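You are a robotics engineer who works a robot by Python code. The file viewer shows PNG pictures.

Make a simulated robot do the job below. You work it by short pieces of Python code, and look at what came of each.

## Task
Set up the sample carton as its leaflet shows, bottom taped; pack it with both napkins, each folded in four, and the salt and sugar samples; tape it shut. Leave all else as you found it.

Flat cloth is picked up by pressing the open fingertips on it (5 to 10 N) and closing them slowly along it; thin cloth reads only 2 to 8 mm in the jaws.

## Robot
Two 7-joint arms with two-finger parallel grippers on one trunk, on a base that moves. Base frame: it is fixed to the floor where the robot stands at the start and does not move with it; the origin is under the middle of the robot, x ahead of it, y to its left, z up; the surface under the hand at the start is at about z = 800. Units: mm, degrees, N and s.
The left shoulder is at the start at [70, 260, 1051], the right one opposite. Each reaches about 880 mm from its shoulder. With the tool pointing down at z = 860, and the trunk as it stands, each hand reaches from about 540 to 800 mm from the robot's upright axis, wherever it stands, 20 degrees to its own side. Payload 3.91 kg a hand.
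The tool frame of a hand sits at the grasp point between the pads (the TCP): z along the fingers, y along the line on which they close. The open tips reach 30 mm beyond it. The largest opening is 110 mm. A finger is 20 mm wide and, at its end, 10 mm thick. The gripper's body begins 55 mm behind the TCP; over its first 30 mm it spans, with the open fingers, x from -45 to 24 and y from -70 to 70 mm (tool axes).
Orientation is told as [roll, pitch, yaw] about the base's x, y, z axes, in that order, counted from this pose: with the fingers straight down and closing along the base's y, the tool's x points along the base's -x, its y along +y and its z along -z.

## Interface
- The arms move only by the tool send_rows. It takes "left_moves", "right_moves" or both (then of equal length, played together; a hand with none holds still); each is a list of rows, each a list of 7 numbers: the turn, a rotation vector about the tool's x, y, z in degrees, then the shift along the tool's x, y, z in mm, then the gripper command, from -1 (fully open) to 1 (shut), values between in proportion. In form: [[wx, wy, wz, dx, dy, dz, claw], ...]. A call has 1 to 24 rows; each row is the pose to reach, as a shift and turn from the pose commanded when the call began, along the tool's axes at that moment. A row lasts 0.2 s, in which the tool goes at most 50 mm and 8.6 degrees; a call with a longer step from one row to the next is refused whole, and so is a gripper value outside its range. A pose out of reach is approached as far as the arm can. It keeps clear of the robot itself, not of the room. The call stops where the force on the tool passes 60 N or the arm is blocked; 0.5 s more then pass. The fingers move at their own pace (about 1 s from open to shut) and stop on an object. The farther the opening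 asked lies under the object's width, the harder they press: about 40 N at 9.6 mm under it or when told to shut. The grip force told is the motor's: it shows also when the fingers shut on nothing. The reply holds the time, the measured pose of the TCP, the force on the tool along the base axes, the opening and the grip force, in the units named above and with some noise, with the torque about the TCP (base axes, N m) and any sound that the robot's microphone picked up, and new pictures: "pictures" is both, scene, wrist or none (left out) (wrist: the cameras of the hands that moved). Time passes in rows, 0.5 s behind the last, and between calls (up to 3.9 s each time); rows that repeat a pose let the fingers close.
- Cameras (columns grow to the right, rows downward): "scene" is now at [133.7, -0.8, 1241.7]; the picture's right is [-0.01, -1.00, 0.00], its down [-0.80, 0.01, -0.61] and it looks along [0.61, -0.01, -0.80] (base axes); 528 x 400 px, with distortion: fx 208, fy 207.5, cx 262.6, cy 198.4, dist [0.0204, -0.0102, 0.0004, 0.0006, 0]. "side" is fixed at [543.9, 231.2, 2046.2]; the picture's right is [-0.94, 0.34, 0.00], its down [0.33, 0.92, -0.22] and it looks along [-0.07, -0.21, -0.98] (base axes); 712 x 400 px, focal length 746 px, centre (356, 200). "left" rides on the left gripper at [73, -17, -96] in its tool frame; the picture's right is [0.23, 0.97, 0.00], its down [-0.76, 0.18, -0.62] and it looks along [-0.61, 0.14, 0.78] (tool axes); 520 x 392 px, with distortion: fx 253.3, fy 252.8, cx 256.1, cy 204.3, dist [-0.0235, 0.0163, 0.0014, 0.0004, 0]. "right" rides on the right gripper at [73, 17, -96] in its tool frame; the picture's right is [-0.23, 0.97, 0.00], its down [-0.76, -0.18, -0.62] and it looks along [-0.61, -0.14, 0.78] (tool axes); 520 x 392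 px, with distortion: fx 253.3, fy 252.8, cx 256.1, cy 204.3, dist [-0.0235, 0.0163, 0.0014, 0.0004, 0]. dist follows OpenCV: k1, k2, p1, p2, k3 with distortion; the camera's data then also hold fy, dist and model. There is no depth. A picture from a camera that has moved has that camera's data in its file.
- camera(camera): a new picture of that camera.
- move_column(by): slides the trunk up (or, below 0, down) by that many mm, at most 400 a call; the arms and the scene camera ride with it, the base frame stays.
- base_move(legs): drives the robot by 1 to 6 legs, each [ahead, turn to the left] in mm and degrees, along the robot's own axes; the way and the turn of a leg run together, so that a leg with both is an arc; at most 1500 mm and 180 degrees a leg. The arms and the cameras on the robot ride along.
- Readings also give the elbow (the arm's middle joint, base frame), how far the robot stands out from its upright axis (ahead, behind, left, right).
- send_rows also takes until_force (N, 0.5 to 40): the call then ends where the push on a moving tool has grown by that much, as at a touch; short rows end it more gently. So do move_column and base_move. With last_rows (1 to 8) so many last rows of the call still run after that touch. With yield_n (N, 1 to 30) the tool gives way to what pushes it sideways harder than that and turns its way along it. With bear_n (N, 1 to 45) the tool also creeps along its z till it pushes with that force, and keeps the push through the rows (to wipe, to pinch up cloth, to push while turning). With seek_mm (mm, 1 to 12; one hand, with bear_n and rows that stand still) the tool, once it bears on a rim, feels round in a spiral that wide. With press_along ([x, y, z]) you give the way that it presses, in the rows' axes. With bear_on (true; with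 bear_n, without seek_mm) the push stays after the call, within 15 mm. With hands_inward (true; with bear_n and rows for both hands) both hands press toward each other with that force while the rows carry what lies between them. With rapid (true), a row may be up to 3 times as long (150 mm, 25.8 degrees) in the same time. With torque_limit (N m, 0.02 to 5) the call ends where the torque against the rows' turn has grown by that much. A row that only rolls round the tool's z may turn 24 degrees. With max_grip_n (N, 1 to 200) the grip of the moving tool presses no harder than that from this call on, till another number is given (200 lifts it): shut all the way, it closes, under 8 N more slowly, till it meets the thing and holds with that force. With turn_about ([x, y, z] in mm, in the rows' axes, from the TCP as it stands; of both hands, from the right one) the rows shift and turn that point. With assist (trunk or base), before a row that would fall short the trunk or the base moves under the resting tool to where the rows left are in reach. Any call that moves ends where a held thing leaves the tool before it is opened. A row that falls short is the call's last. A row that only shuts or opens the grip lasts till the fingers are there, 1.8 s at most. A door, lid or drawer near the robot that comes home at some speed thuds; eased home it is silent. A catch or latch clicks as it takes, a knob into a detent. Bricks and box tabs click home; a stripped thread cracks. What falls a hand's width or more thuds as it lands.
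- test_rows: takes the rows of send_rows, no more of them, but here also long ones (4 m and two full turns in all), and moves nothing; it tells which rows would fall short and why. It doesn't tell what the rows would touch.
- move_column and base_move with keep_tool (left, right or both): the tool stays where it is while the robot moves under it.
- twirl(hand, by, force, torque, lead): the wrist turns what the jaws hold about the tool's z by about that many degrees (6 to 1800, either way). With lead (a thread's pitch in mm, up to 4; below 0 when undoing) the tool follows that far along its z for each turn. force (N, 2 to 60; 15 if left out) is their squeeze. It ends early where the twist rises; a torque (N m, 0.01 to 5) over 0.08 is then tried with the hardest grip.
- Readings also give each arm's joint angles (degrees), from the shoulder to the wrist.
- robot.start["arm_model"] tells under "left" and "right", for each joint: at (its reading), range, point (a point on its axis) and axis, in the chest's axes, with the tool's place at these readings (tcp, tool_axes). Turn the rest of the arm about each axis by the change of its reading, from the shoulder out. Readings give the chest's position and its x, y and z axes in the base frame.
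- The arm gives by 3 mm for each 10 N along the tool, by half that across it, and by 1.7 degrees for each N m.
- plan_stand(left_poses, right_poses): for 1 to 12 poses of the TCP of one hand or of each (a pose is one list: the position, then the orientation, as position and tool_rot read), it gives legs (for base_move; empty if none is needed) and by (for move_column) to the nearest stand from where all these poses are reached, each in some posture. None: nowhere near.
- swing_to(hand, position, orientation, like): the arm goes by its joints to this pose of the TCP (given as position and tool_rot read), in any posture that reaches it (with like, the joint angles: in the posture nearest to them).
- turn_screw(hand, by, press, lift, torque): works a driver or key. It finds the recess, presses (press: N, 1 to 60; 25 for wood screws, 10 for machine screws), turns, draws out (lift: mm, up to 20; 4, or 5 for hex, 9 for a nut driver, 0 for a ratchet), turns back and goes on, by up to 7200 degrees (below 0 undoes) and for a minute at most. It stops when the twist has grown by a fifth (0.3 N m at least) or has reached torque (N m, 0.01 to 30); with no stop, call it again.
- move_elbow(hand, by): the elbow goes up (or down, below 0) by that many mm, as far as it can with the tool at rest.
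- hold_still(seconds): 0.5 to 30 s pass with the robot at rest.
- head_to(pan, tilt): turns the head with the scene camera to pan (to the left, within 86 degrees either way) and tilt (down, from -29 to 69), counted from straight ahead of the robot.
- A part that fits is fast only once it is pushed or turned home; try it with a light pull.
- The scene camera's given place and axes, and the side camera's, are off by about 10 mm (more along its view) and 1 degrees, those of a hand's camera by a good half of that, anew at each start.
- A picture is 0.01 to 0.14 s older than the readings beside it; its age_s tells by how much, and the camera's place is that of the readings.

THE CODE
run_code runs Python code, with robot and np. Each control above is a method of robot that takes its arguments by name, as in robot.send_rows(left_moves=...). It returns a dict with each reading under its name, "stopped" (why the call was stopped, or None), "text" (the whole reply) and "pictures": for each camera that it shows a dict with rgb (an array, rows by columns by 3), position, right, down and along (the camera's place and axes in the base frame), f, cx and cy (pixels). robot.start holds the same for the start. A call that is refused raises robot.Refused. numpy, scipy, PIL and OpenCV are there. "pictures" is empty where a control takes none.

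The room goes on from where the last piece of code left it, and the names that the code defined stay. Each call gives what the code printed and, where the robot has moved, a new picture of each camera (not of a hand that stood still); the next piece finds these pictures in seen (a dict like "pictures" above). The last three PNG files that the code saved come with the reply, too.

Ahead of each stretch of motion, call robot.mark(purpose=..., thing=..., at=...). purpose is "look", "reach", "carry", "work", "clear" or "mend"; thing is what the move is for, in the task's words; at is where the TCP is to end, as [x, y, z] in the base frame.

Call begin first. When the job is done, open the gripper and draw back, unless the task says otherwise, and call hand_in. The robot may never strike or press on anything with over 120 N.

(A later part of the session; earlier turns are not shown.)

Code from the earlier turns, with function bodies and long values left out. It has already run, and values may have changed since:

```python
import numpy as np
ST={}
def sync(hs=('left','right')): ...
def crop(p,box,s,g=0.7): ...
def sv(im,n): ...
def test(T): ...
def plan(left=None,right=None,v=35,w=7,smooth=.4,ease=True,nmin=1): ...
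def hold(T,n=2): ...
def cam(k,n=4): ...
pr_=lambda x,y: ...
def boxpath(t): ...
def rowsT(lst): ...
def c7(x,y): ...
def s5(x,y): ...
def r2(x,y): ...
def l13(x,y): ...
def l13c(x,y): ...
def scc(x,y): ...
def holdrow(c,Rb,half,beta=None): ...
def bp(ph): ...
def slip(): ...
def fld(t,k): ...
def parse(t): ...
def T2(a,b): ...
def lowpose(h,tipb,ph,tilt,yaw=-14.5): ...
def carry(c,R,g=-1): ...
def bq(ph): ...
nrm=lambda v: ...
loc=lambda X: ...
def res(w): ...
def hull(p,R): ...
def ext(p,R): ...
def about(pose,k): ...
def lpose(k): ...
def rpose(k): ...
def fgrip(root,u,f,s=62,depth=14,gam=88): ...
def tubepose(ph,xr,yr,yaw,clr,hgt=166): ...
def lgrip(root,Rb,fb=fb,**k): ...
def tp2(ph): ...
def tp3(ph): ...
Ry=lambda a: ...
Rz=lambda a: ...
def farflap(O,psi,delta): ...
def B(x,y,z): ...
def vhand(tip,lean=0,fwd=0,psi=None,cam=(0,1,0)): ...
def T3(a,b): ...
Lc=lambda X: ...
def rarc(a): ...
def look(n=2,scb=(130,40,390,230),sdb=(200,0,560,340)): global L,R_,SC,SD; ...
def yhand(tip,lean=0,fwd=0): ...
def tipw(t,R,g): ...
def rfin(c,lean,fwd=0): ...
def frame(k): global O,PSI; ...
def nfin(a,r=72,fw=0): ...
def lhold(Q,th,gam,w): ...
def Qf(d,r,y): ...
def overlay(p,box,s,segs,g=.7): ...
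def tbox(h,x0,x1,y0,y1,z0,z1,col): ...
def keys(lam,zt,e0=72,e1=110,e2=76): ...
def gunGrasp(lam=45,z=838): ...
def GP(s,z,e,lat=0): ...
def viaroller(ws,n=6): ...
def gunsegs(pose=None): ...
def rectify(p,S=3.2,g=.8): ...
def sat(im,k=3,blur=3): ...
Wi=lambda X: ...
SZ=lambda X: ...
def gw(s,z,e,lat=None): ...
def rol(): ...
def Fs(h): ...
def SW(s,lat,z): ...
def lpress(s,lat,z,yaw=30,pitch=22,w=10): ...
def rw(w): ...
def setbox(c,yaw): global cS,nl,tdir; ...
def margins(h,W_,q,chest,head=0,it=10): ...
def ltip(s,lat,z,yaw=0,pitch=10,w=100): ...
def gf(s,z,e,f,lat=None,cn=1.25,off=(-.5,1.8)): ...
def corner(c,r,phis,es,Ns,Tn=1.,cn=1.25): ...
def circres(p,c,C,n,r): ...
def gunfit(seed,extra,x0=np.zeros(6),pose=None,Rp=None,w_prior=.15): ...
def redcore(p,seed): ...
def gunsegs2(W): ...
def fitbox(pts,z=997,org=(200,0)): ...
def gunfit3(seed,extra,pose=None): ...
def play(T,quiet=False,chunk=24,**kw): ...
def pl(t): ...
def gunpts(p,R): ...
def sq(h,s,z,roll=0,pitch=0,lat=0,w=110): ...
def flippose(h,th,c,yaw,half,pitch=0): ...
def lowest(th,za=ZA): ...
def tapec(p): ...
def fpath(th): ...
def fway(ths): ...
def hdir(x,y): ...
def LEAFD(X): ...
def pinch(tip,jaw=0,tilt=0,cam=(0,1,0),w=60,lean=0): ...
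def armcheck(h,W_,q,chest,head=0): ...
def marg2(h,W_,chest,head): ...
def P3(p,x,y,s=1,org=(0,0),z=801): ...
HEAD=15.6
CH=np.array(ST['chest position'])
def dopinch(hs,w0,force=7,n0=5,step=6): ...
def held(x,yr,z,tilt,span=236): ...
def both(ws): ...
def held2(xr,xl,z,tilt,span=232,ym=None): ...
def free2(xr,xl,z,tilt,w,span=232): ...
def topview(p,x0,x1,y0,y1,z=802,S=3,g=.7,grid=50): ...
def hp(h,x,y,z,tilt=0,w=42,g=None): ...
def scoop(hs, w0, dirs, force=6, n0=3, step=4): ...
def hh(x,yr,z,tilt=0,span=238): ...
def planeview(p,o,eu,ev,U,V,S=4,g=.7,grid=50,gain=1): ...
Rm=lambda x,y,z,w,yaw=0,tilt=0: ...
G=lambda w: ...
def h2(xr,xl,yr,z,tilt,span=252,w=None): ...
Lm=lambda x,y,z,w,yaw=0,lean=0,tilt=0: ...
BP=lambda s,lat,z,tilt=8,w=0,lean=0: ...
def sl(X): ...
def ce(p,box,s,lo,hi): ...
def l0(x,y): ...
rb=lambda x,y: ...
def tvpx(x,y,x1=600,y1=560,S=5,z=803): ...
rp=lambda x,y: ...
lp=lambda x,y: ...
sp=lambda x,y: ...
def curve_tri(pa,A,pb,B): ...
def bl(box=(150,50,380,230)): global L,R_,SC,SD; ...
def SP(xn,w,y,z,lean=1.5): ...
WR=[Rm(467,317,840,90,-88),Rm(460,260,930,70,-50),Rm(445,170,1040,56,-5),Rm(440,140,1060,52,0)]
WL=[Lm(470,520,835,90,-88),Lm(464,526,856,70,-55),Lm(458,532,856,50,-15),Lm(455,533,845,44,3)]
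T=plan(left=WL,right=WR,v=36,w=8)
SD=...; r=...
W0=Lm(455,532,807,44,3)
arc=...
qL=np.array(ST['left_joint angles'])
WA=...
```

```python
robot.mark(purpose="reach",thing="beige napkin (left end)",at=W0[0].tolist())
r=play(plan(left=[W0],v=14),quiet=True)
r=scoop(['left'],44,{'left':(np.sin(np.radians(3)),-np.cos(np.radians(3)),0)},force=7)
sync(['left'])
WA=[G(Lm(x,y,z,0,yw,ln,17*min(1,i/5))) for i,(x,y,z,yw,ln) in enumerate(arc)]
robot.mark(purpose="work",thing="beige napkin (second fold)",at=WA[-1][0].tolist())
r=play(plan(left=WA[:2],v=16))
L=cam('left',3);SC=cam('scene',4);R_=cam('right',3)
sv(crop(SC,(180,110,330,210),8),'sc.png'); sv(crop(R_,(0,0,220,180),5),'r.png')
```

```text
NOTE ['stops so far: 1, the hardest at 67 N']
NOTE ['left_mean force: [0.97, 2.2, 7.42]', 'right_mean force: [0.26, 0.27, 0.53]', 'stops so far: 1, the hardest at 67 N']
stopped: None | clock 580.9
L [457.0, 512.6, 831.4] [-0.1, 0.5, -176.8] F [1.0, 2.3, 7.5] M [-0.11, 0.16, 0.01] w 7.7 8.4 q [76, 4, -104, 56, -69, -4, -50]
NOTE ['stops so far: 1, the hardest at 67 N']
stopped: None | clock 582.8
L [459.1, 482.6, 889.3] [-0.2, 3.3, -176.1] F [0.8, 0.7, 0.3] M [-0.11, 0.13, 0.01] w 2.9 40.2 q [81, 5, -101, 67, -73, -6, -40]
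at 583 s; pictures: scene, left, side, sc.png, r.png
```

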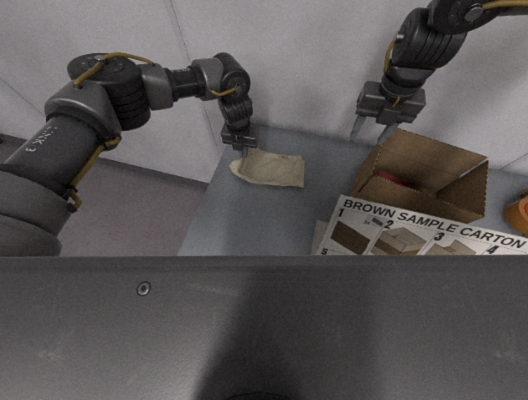

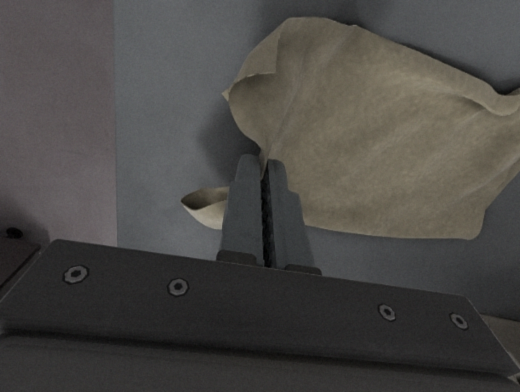

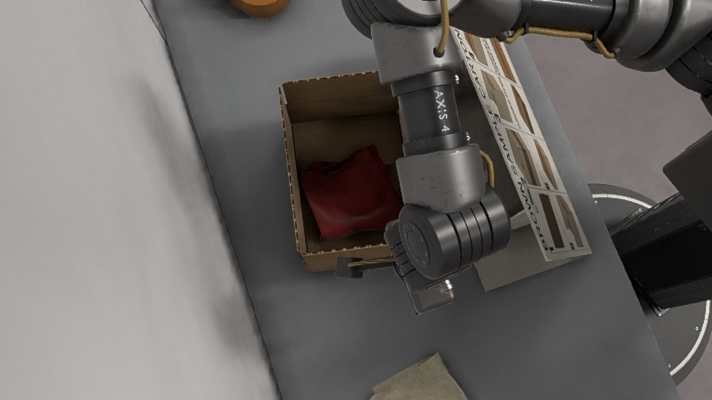

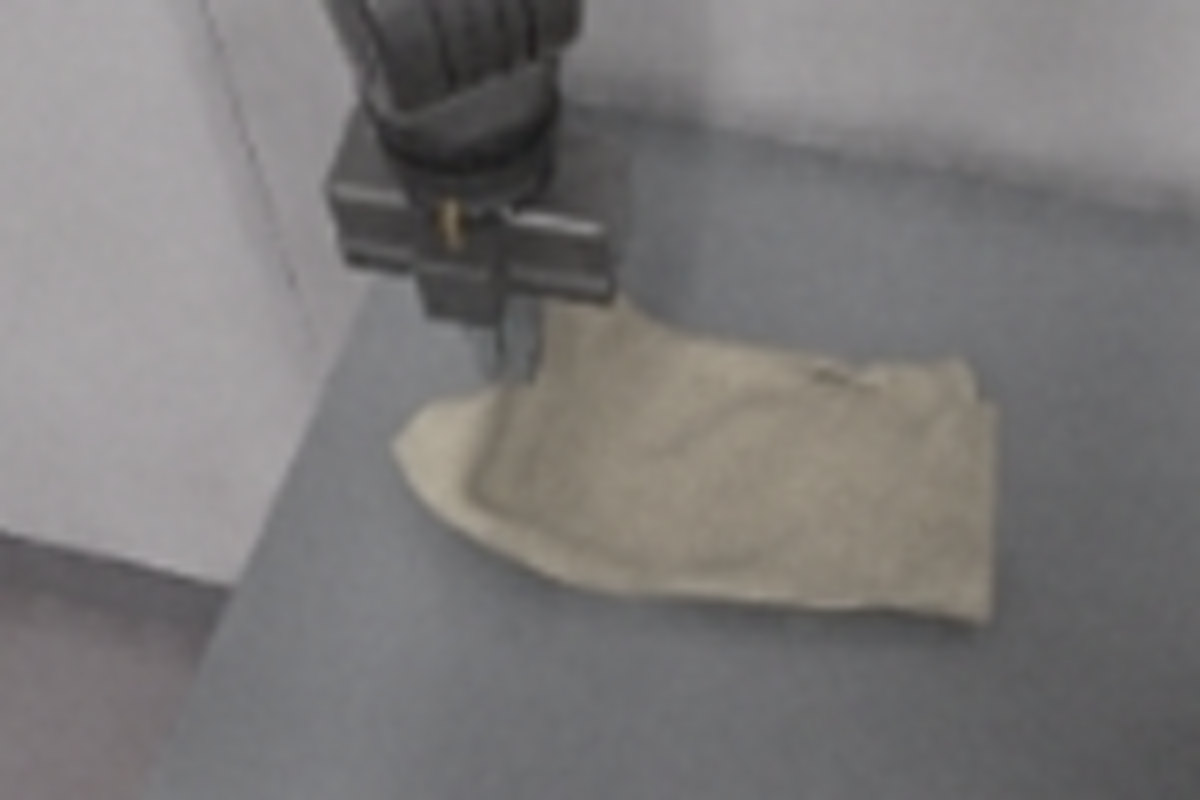

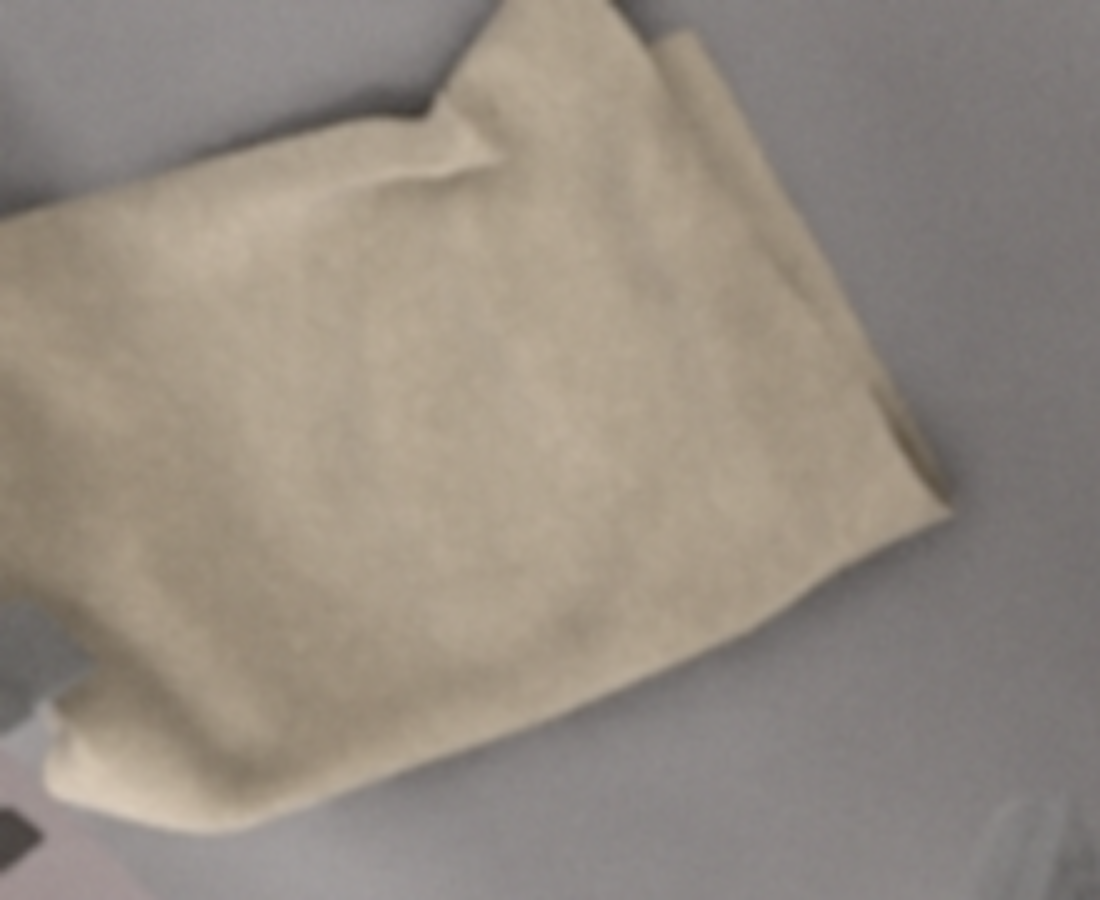

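```python
r=play(plan(left=WA[2:5],v=18))
def b2():
    global L,SC,R_,SD
    L=cam('left',3);SC=cam('scene',4);R_=cam('right',3);SD=cam('side',2)
    sv(crop(SC,(200,110,350,210),8),'sc.png'); sv(crop(R_,(0,0,220,180),5),'r.png'); sv(np.hstack([topview(SC,350,600,200,520,S=3),topview(SD,350,600,200,400,S=3)]),'a.png')
b2()
```

```text
NOTE ['stops so far: 1, the hardest at 67 N']
stopped: None | clock 585.1
L [468.0, 356.1, 913.5] [2.2, 13.4, -172.4] F [0.6, 0.5, 0.4] M [-0.05, 0.08, -0.02] w 2.9 39.9 q [83, -7, -103, 70, -70, -15, -22]
at 585 s; pictures: scene, left, side, sc.png, r.png, a.png
```

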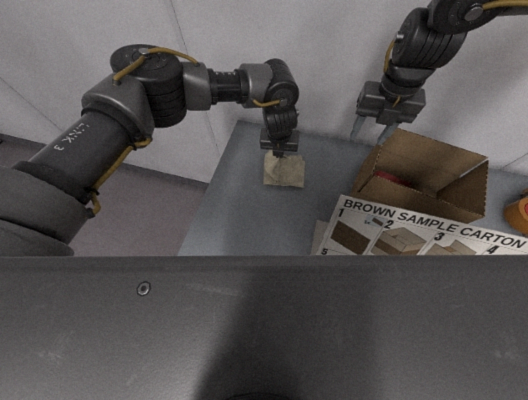

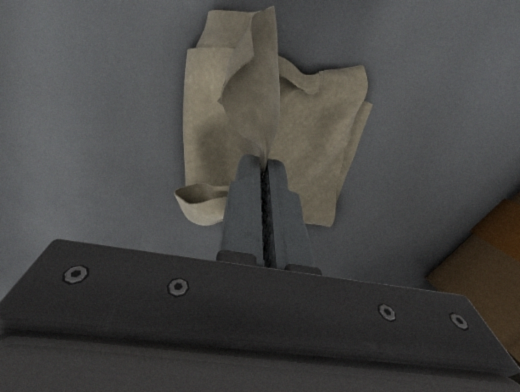

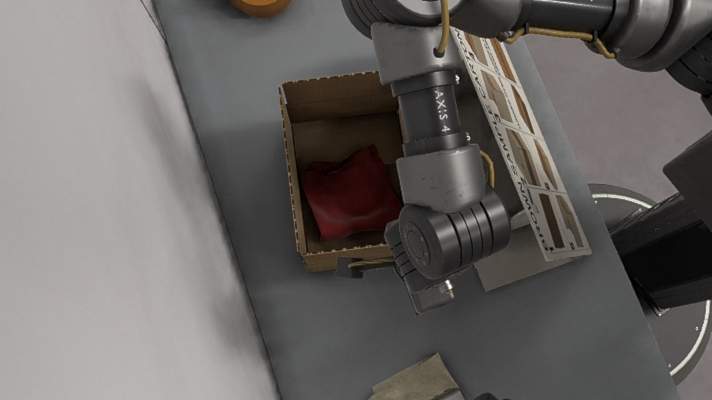

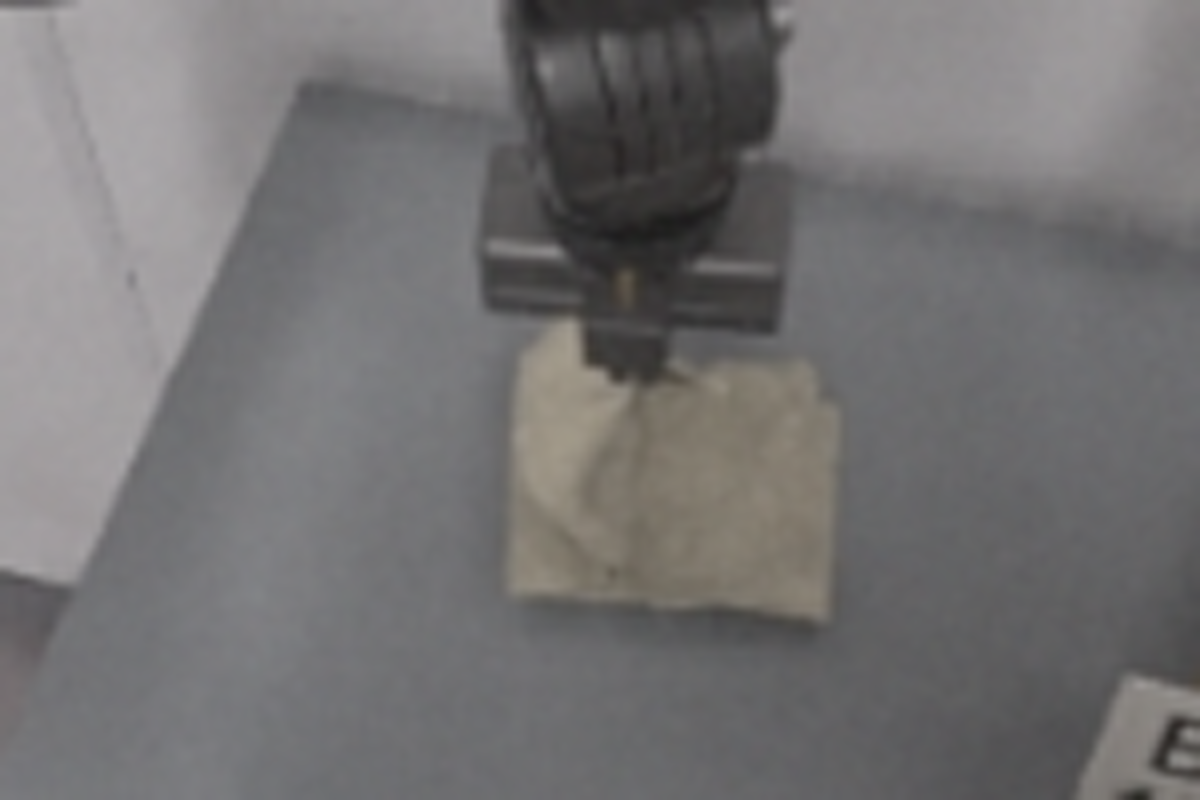

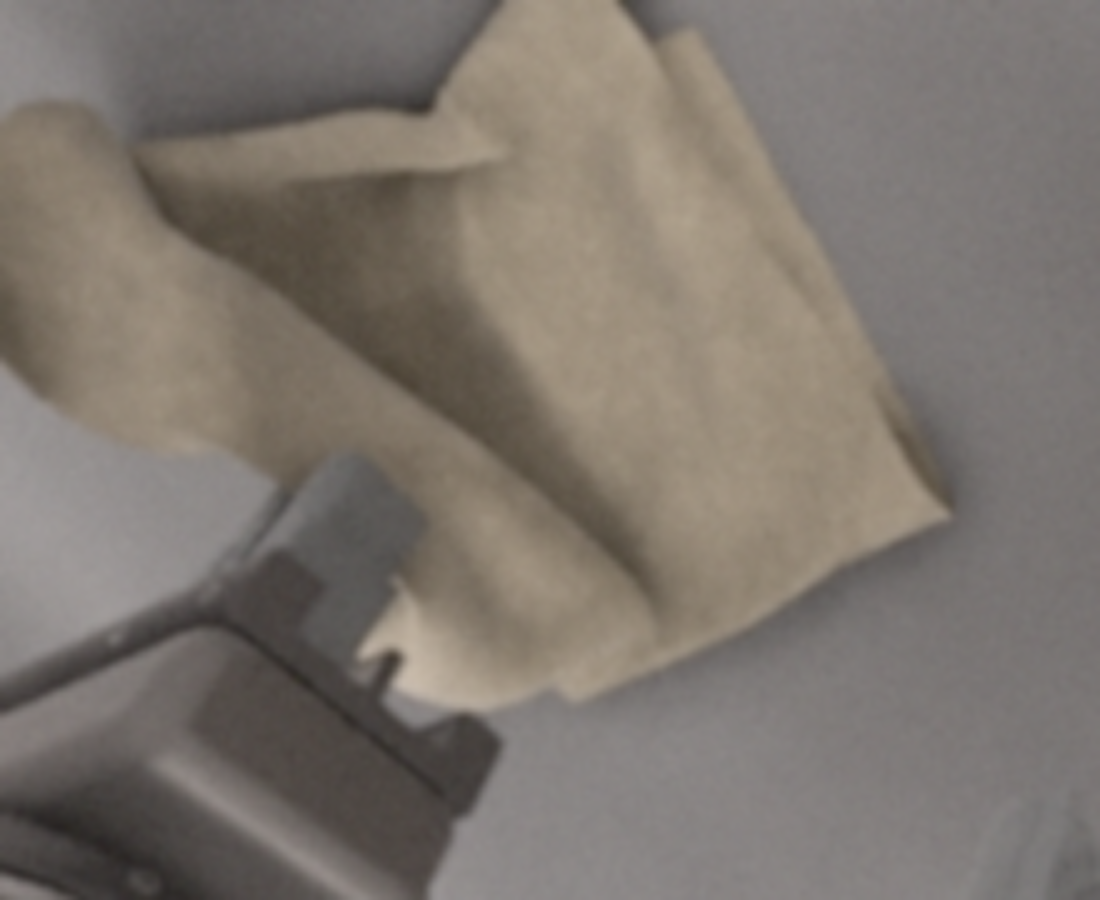

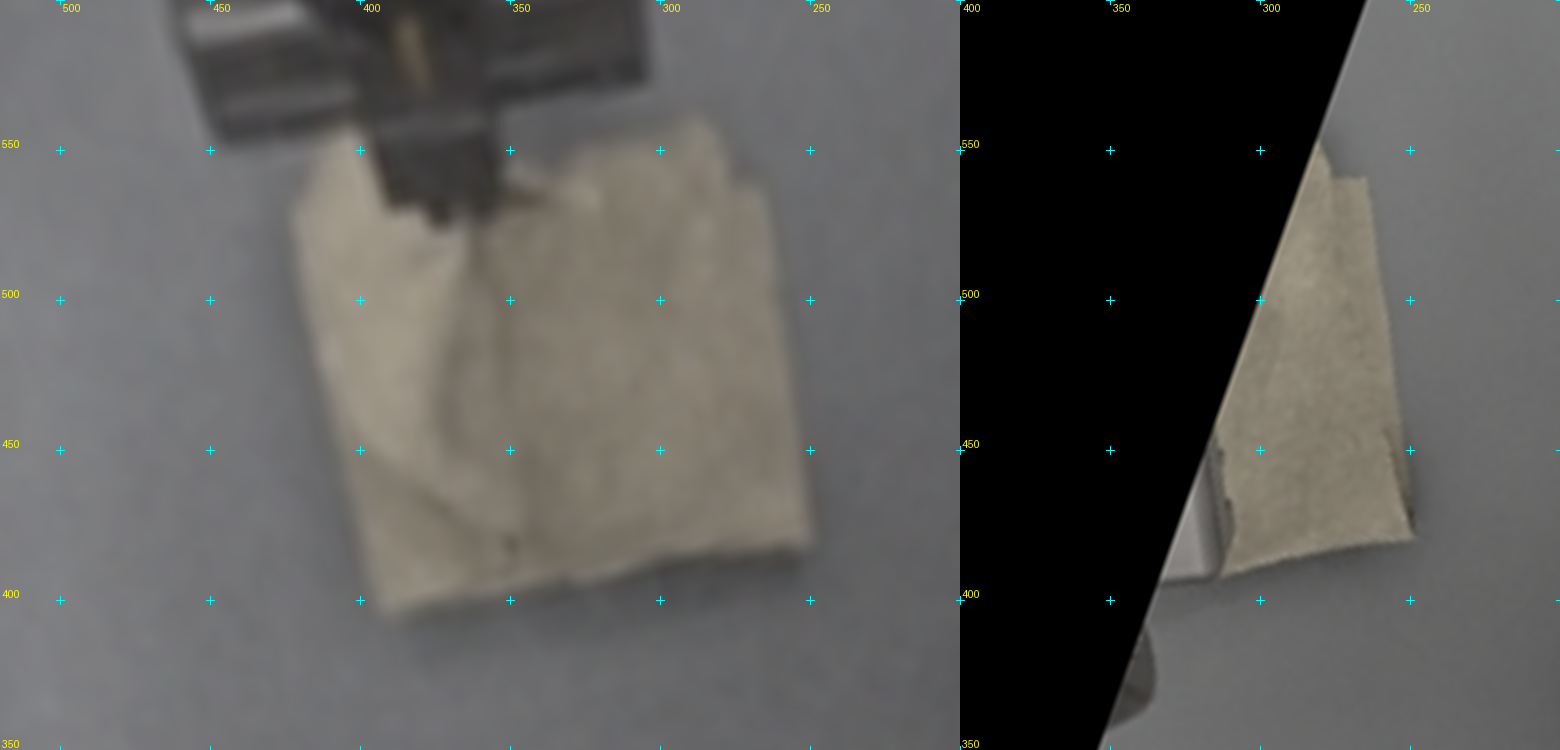

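```python
r=play(plan(left=[G(Lm(480,320,852,0,8,-3,17)),G(Lm(483,297,820,0,9,-4,17))],v=16))
b2()
sv(topview(L,370,600,220,460,z=810,S=4),'l.png')
```

```text
NOTE ['stops so far: 1, the hardest at 67 N']
stopped: None | clock 587.4
L [473.6, 297.2, 846.7] [4.3, 16.8, -169.5] F [0.6, 0.4, 0.2] M [-0.04, 0.09, -0.01] w 2.9 39.5 q [75, -16, -107, 57, -61, -19, -24]
at 587 s; pictures: scene, left, side, r.png, a.png, l.png
```

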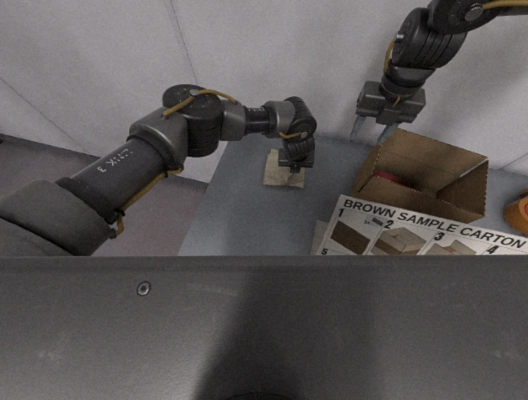

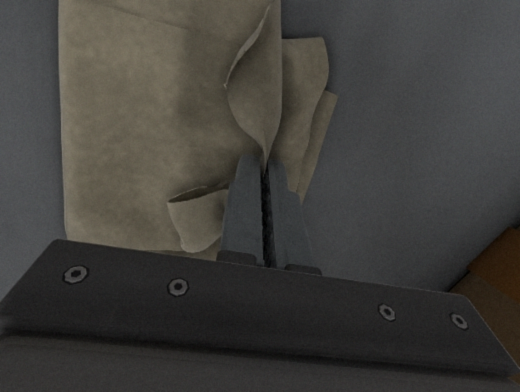

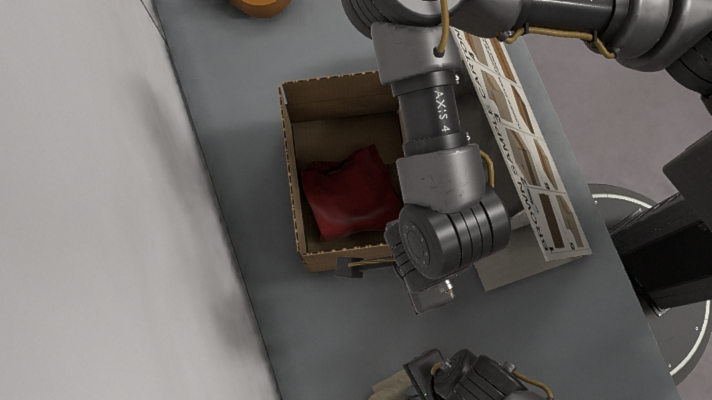

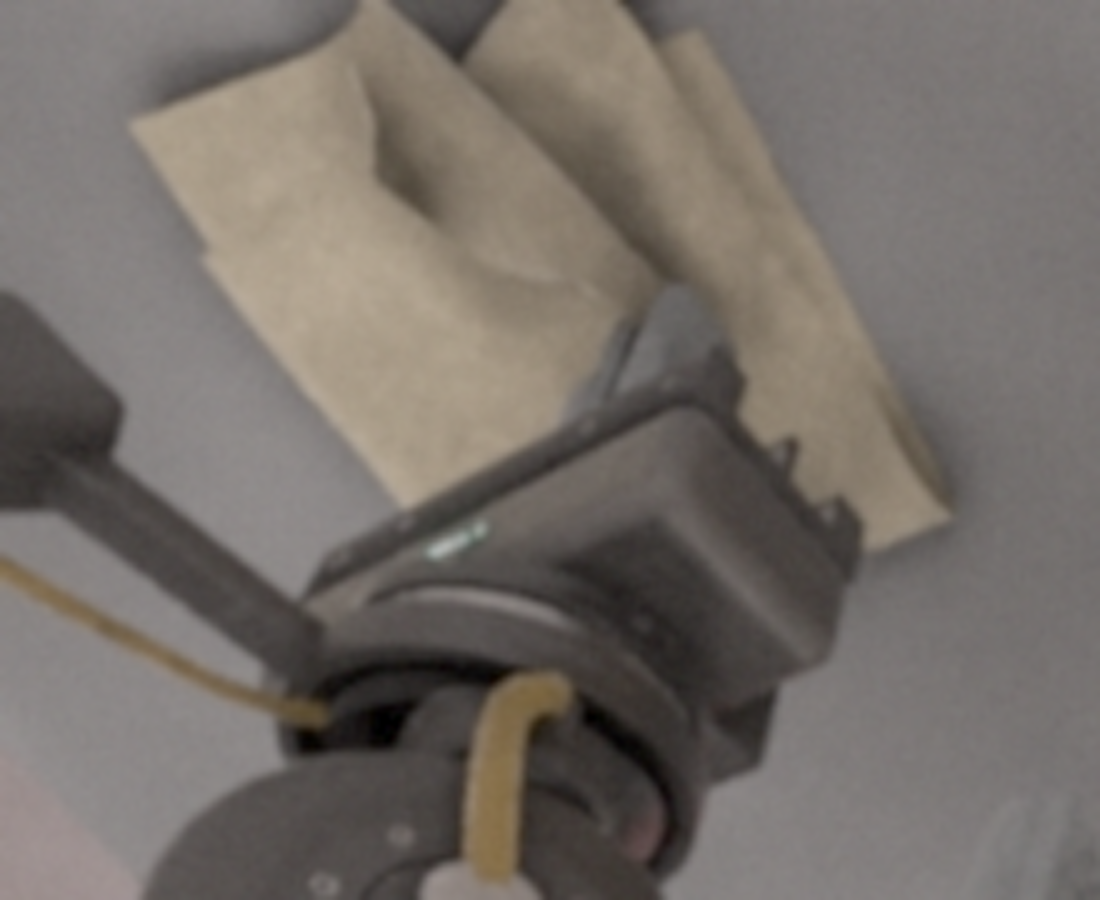

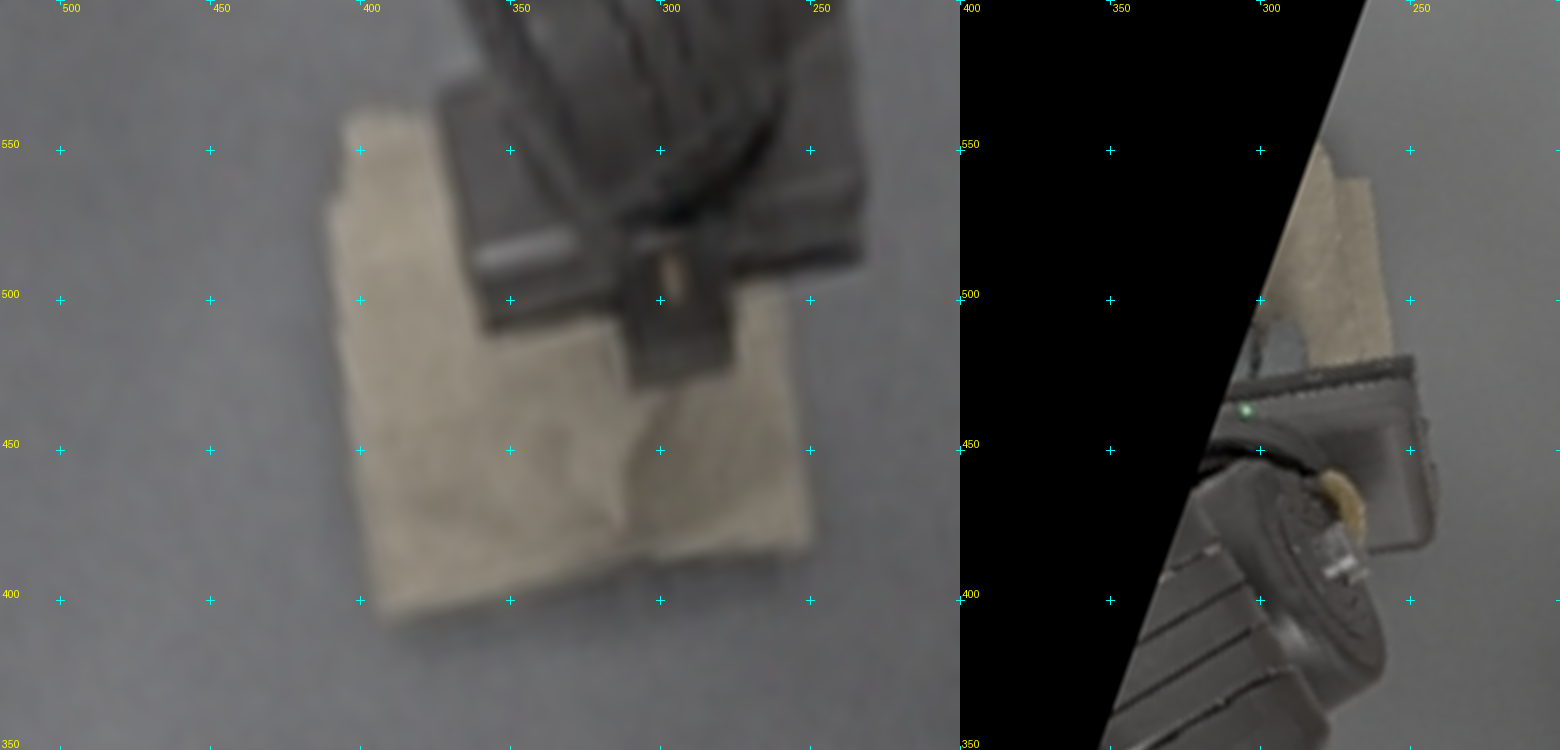

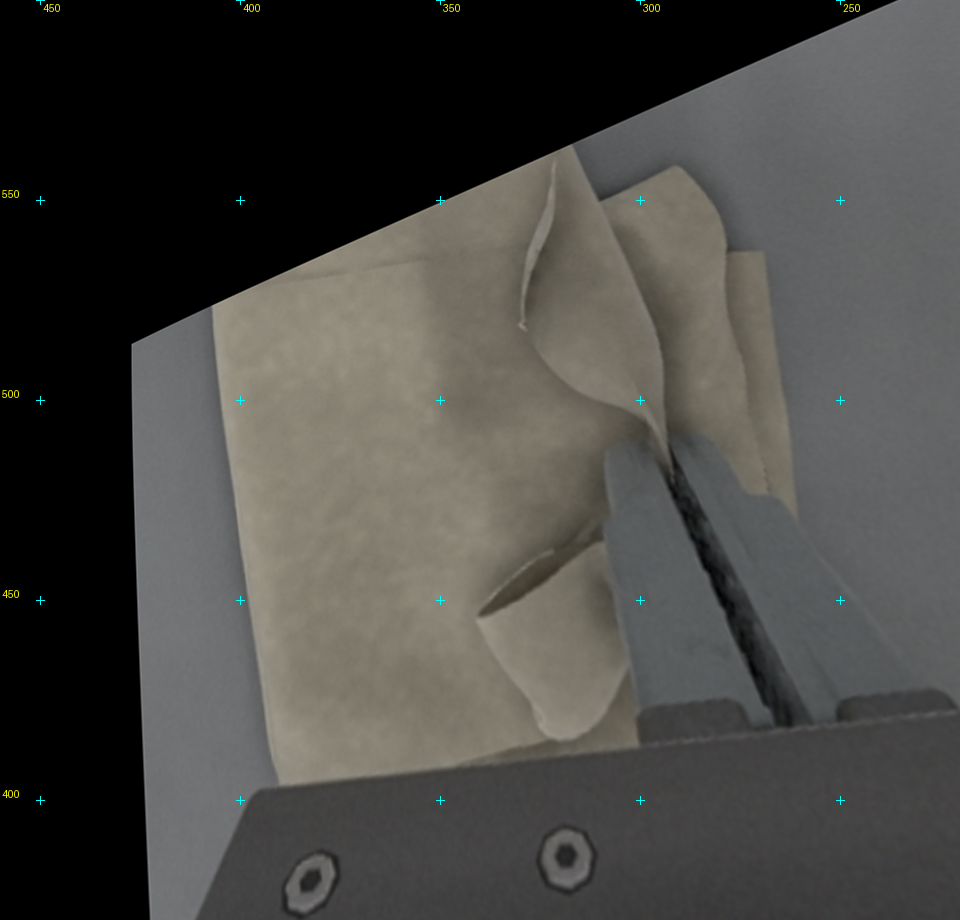

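```python
robot.mark(purpose="clear",thing="beige napkin",at=Lm(440,560,1000,40)[0].tolist())
r=play({'left':[Lm(483,296,819,10,9,-4,17),Lm(484,292,819,22,9,-5,17),Lm(484,287,819,28,9,-7,17)]},quiet=True)
WL=[Lm(486,272,826,28,9,-10,17),Lm(487,262,846,28,9,-12,17),Lm(478,290,900,34,8,-8,15),Lm(450,460,985,40,3,-2,5),Lm(440,560,1000,40)]
T=plan(left=WL,v=30,w=7)
r=play(T); b2()
sv(np.hstack([topview(R_,370,600,220,460,z=806,S=3.5),topview(L,370,600,220,460,z=806,S=3.5)]),'l.png')
```

```text
NOTE ['stops so far: 1, the hardest at 67 N']
NOTE ['stops so far: 1, the hardest at 67 N']
stopped: None | clock 593.3
L [440.5, 559.7, 1027.1] [0.2, -0.1, -179.9] F [1.2, 0.6, 0.6] M [-0.09, 0.15, 0.03] w 40.3 0.0 q [104, 14, -116, 83, -69, 17, -37]
at 593 s; pictures: scene, left, side, r.png, a.png, l.png
```

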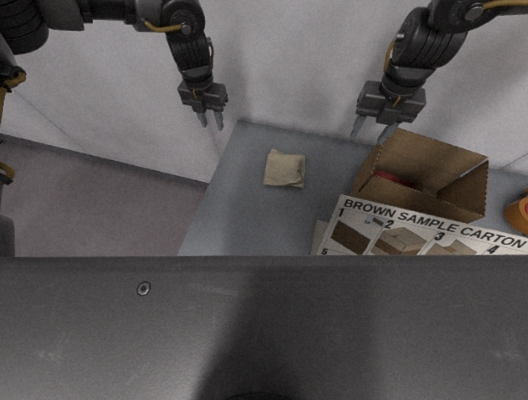

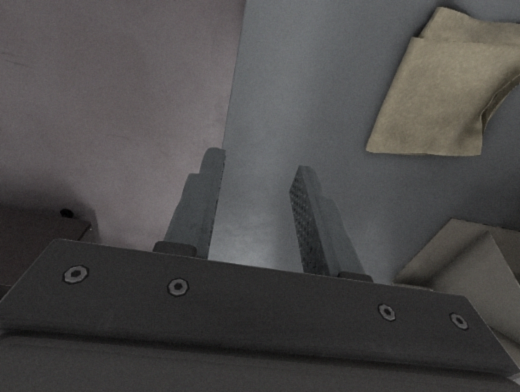

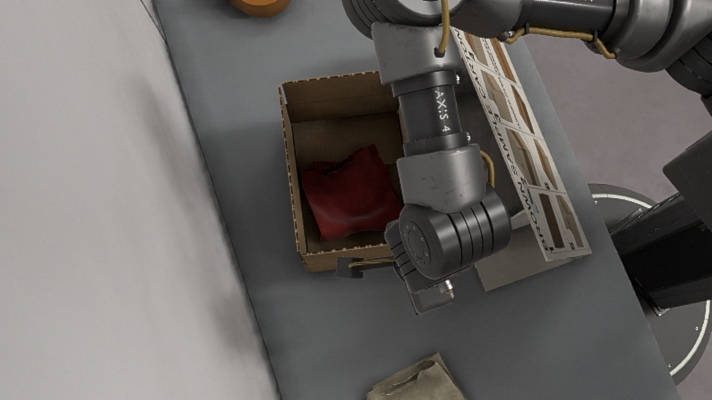

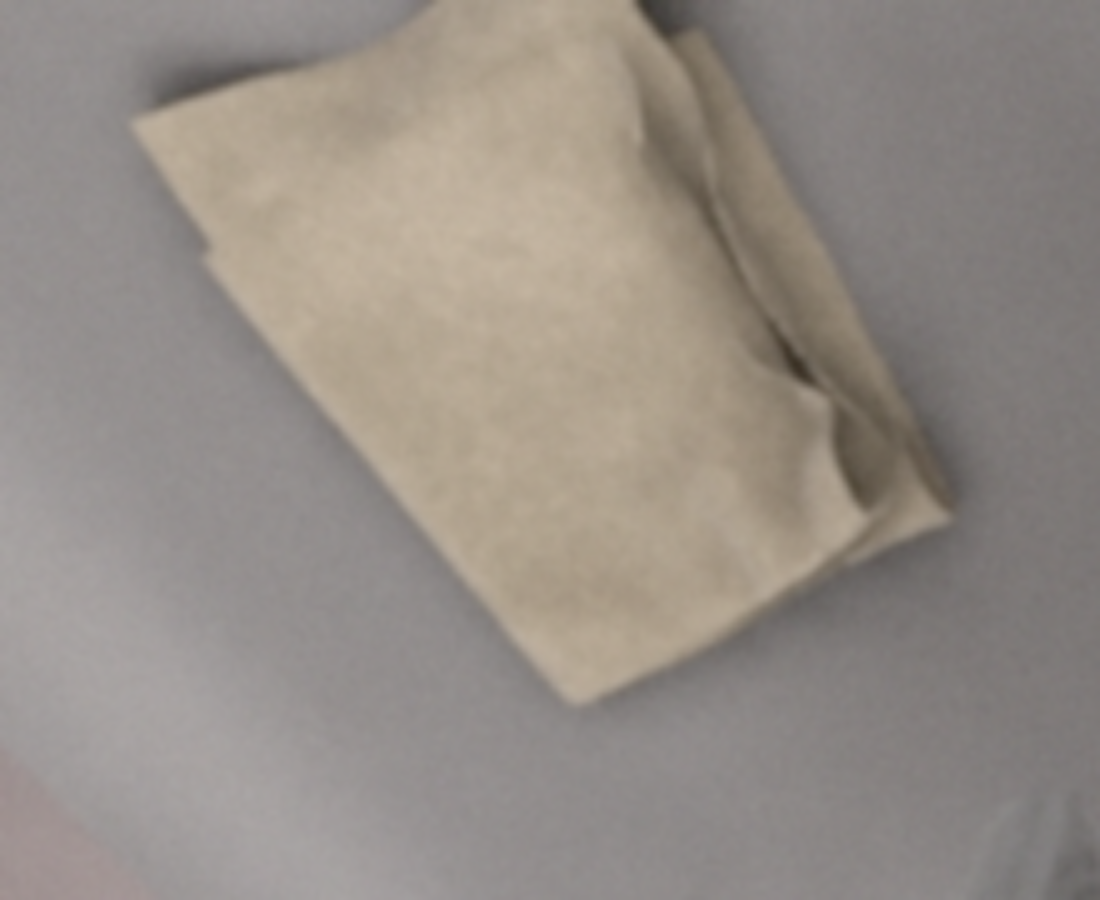

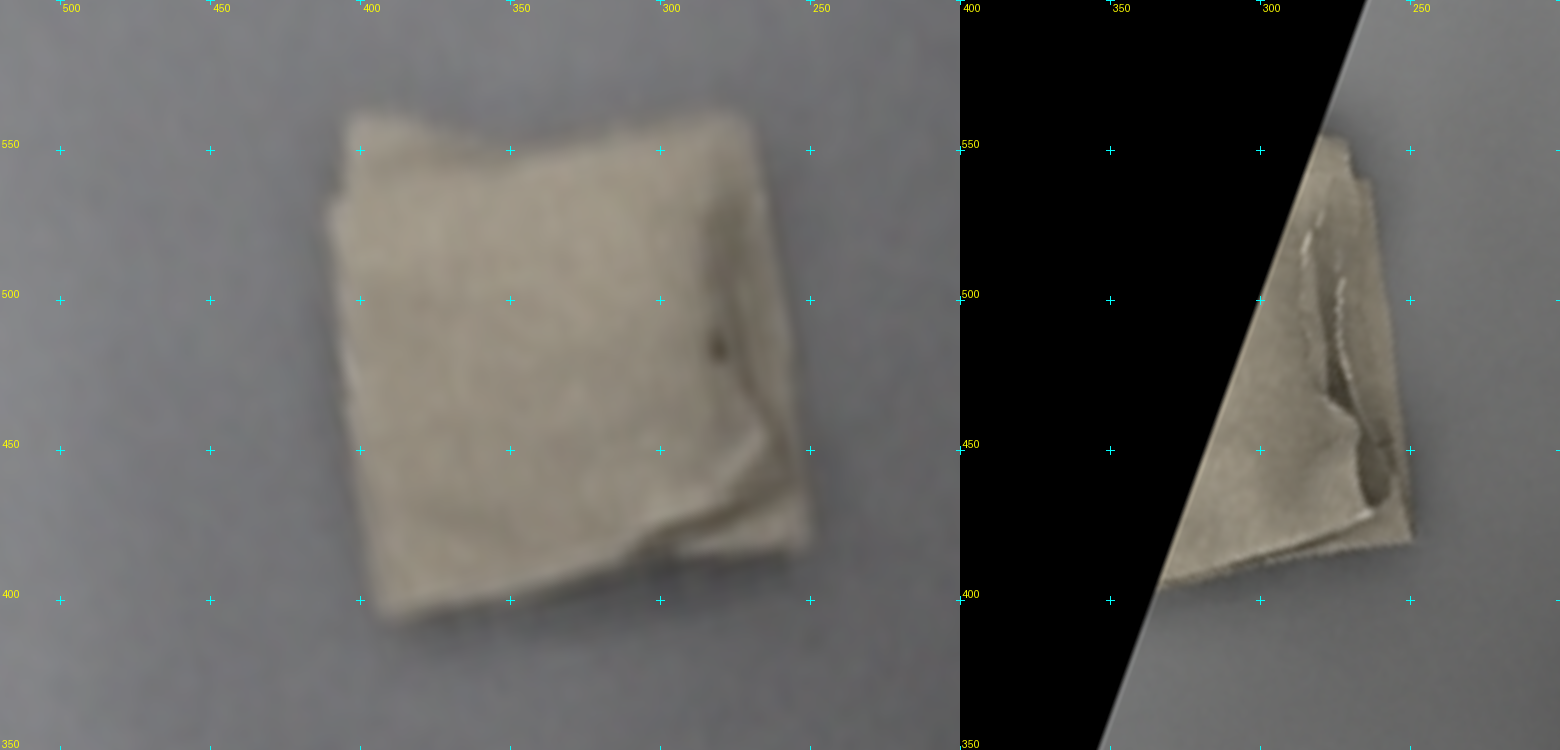

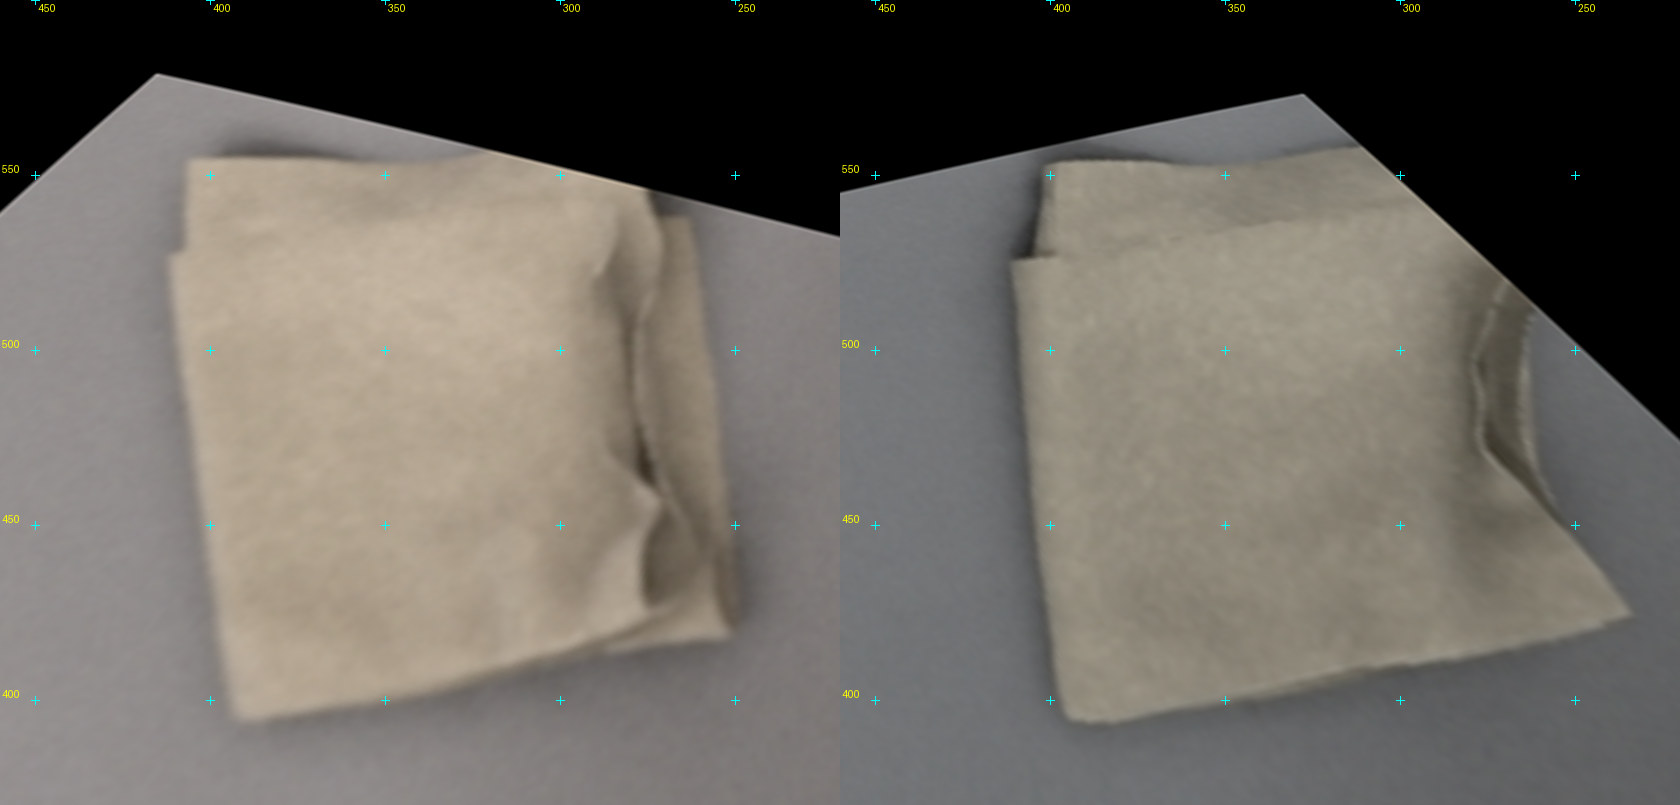

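```python
dy=np.array([np.sin(np.radians(9)),-np.cos(np.radians(9)),0])
def SPy(w,z,h=(460,350),lean=-1.5):
    c=np.array([h[0],h[1],z])+dy*(w/2+5); c[2]+=(w/2+5)*np.sin(np.radians(-lean))
    return pinch(c,jaw=9,cam=(1,0,0),w=w,lean=lean)
WR=[Rm(446,215,1030,40,3),Rm(458,315,900,20,8),SPy(14,835),SPy(14,811)]
T=plan(right=WR,v=34,w=7)
r=test(T)
if 'every row' in r['text']:
    robot.mark(purpose="work",thing="beige napkin (smooth the hem)",at=WR[-1][0].tolist())
    r=play(T)
    ws=np.linspace(14,84,10)
    r=play(hold({'right':[SPy(14,810)]*3+[SPy(w,810) for w in ws[1:]]},1),bear_n=4)
    sync(['right'])
    L=cam('left',3);R_=cam('right',3)
    sv(np.hstack([topview(R_,370,600,220,460,z=806,S=3.5),topview(L,370,600,220,460,z=806,S=3.5)]),'l.png')
```

```text
TEST 12 rows: every row is in reach
NOTE ['stops so far: 1, the hardest at 67 N']
stopped: None | clock 596.2
R [462.5, 339.0, 841.4] [1.6, -0.2, -171.1] F [0.2, 0.2, 0.7] M [-0.03, 0.04, 0.01] w 13.8 0.0 q [85, -1, -125, 71, -57, 6, -8]
NOTE ['stops so far: 1, the hardest at 67 N']
stopped: None | clock 599.0
R [467.9, 305.2, 833.8] [1.5, 0.0, -171.0] F [0.1, 1.1, 3.5] M [0.13, 0.08, 0.0] w 84.2 0.7 q [85, 4, -126, 75, -55, 4, -10]
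at 599 s; pictures: scene, right, side, l.png
```

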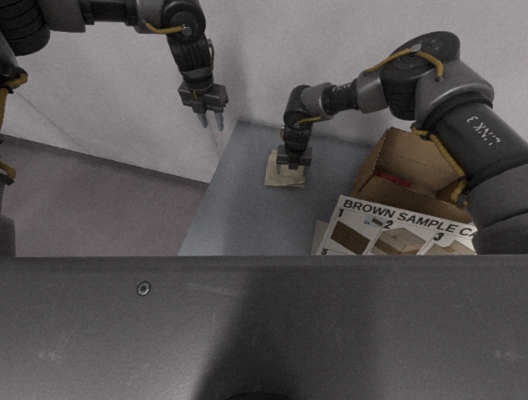

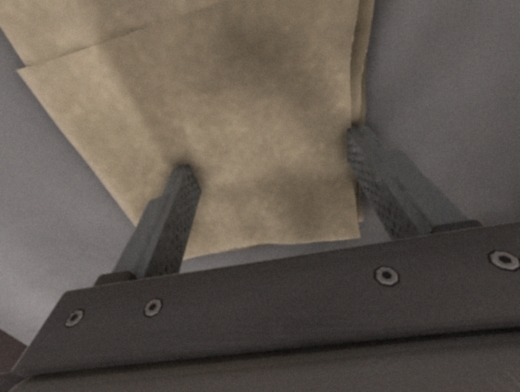

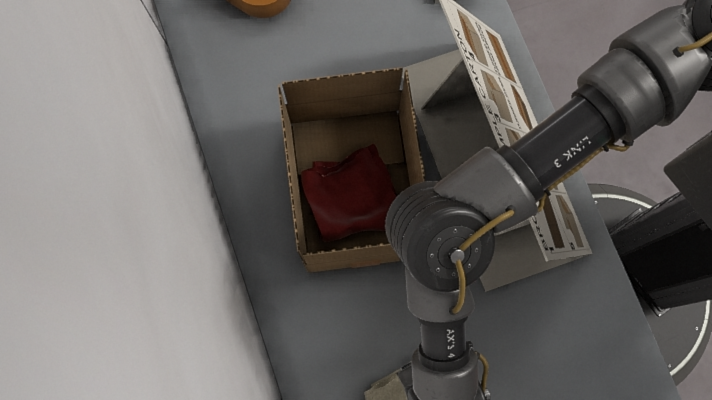

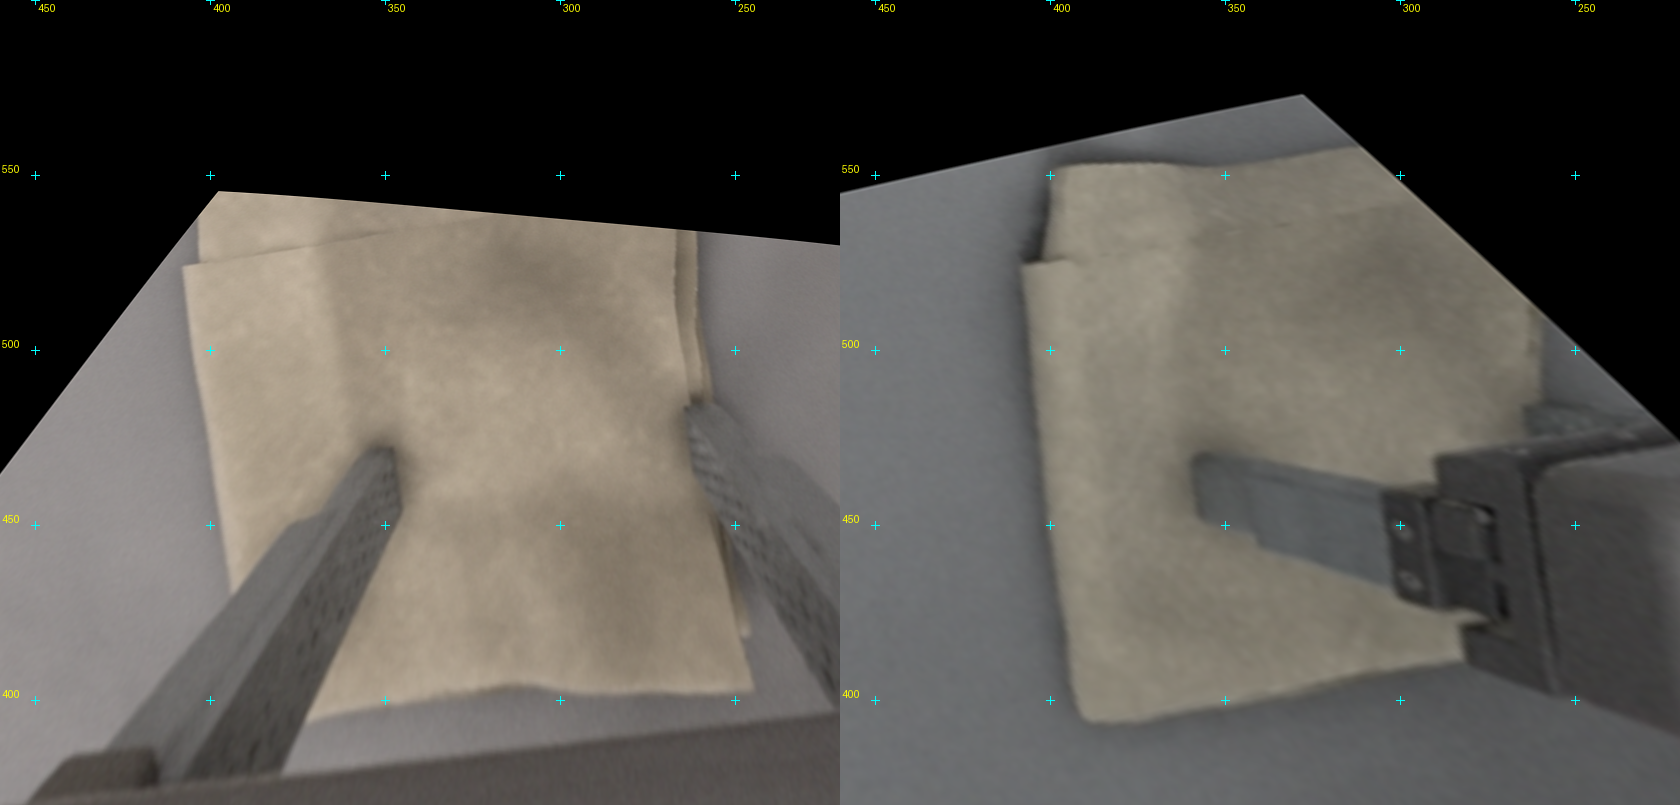

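```python
yw=7; d7=np.array([np.sin(np.radians(yw)),-np.cos(np.radians(yw)),0])
c=np.array([468,401.,0])+d7*16
PW=lambda z,w=48: pinch((c[0],c[1],z),jaw=yw,cam=(1,0,0),w=w,lean=-2)
WR=[pinch((468,308,832),jaw=9,cam=(1,0,0),w=80,lean=-1.5),pinch((469,360,846),jaw=8,cam=(1,0,0),w=56,lean=-2),PW(834),PW(809)]
T=plan(right=WR,v=20,w=7)
r=test(T)
if 'every row' in r['text']:
    robot.mark(purpose="reach",thing="beige napkin (folded edge)",at=WR[-1][0].tolist())
    r=play(T)
    L=cam('left',3);R_=cam('right',3)
    sv(np.hstack([topview(R_,370,600,220,460,z=806,S=3.5),topview(L,370,600,220,460,z=806,S=3.5)]),'l.png')
```

```text
TEST 9 rows: every row is in reach
NOTE ['stops so far: 1, the hardest at 67 N']
stopped: None | clock 601.2
R [470.7, 385.1, 837.3] [2.1, -0.1, -172.8] F [0.3, 0.3, 0.6] M [-0.03, 0.05, 0.0] w 48.2 0.0 q [83, -9, -126, 56, -59, 12, -11]
at 601 s; pictures: scene, right, side, l.png
```

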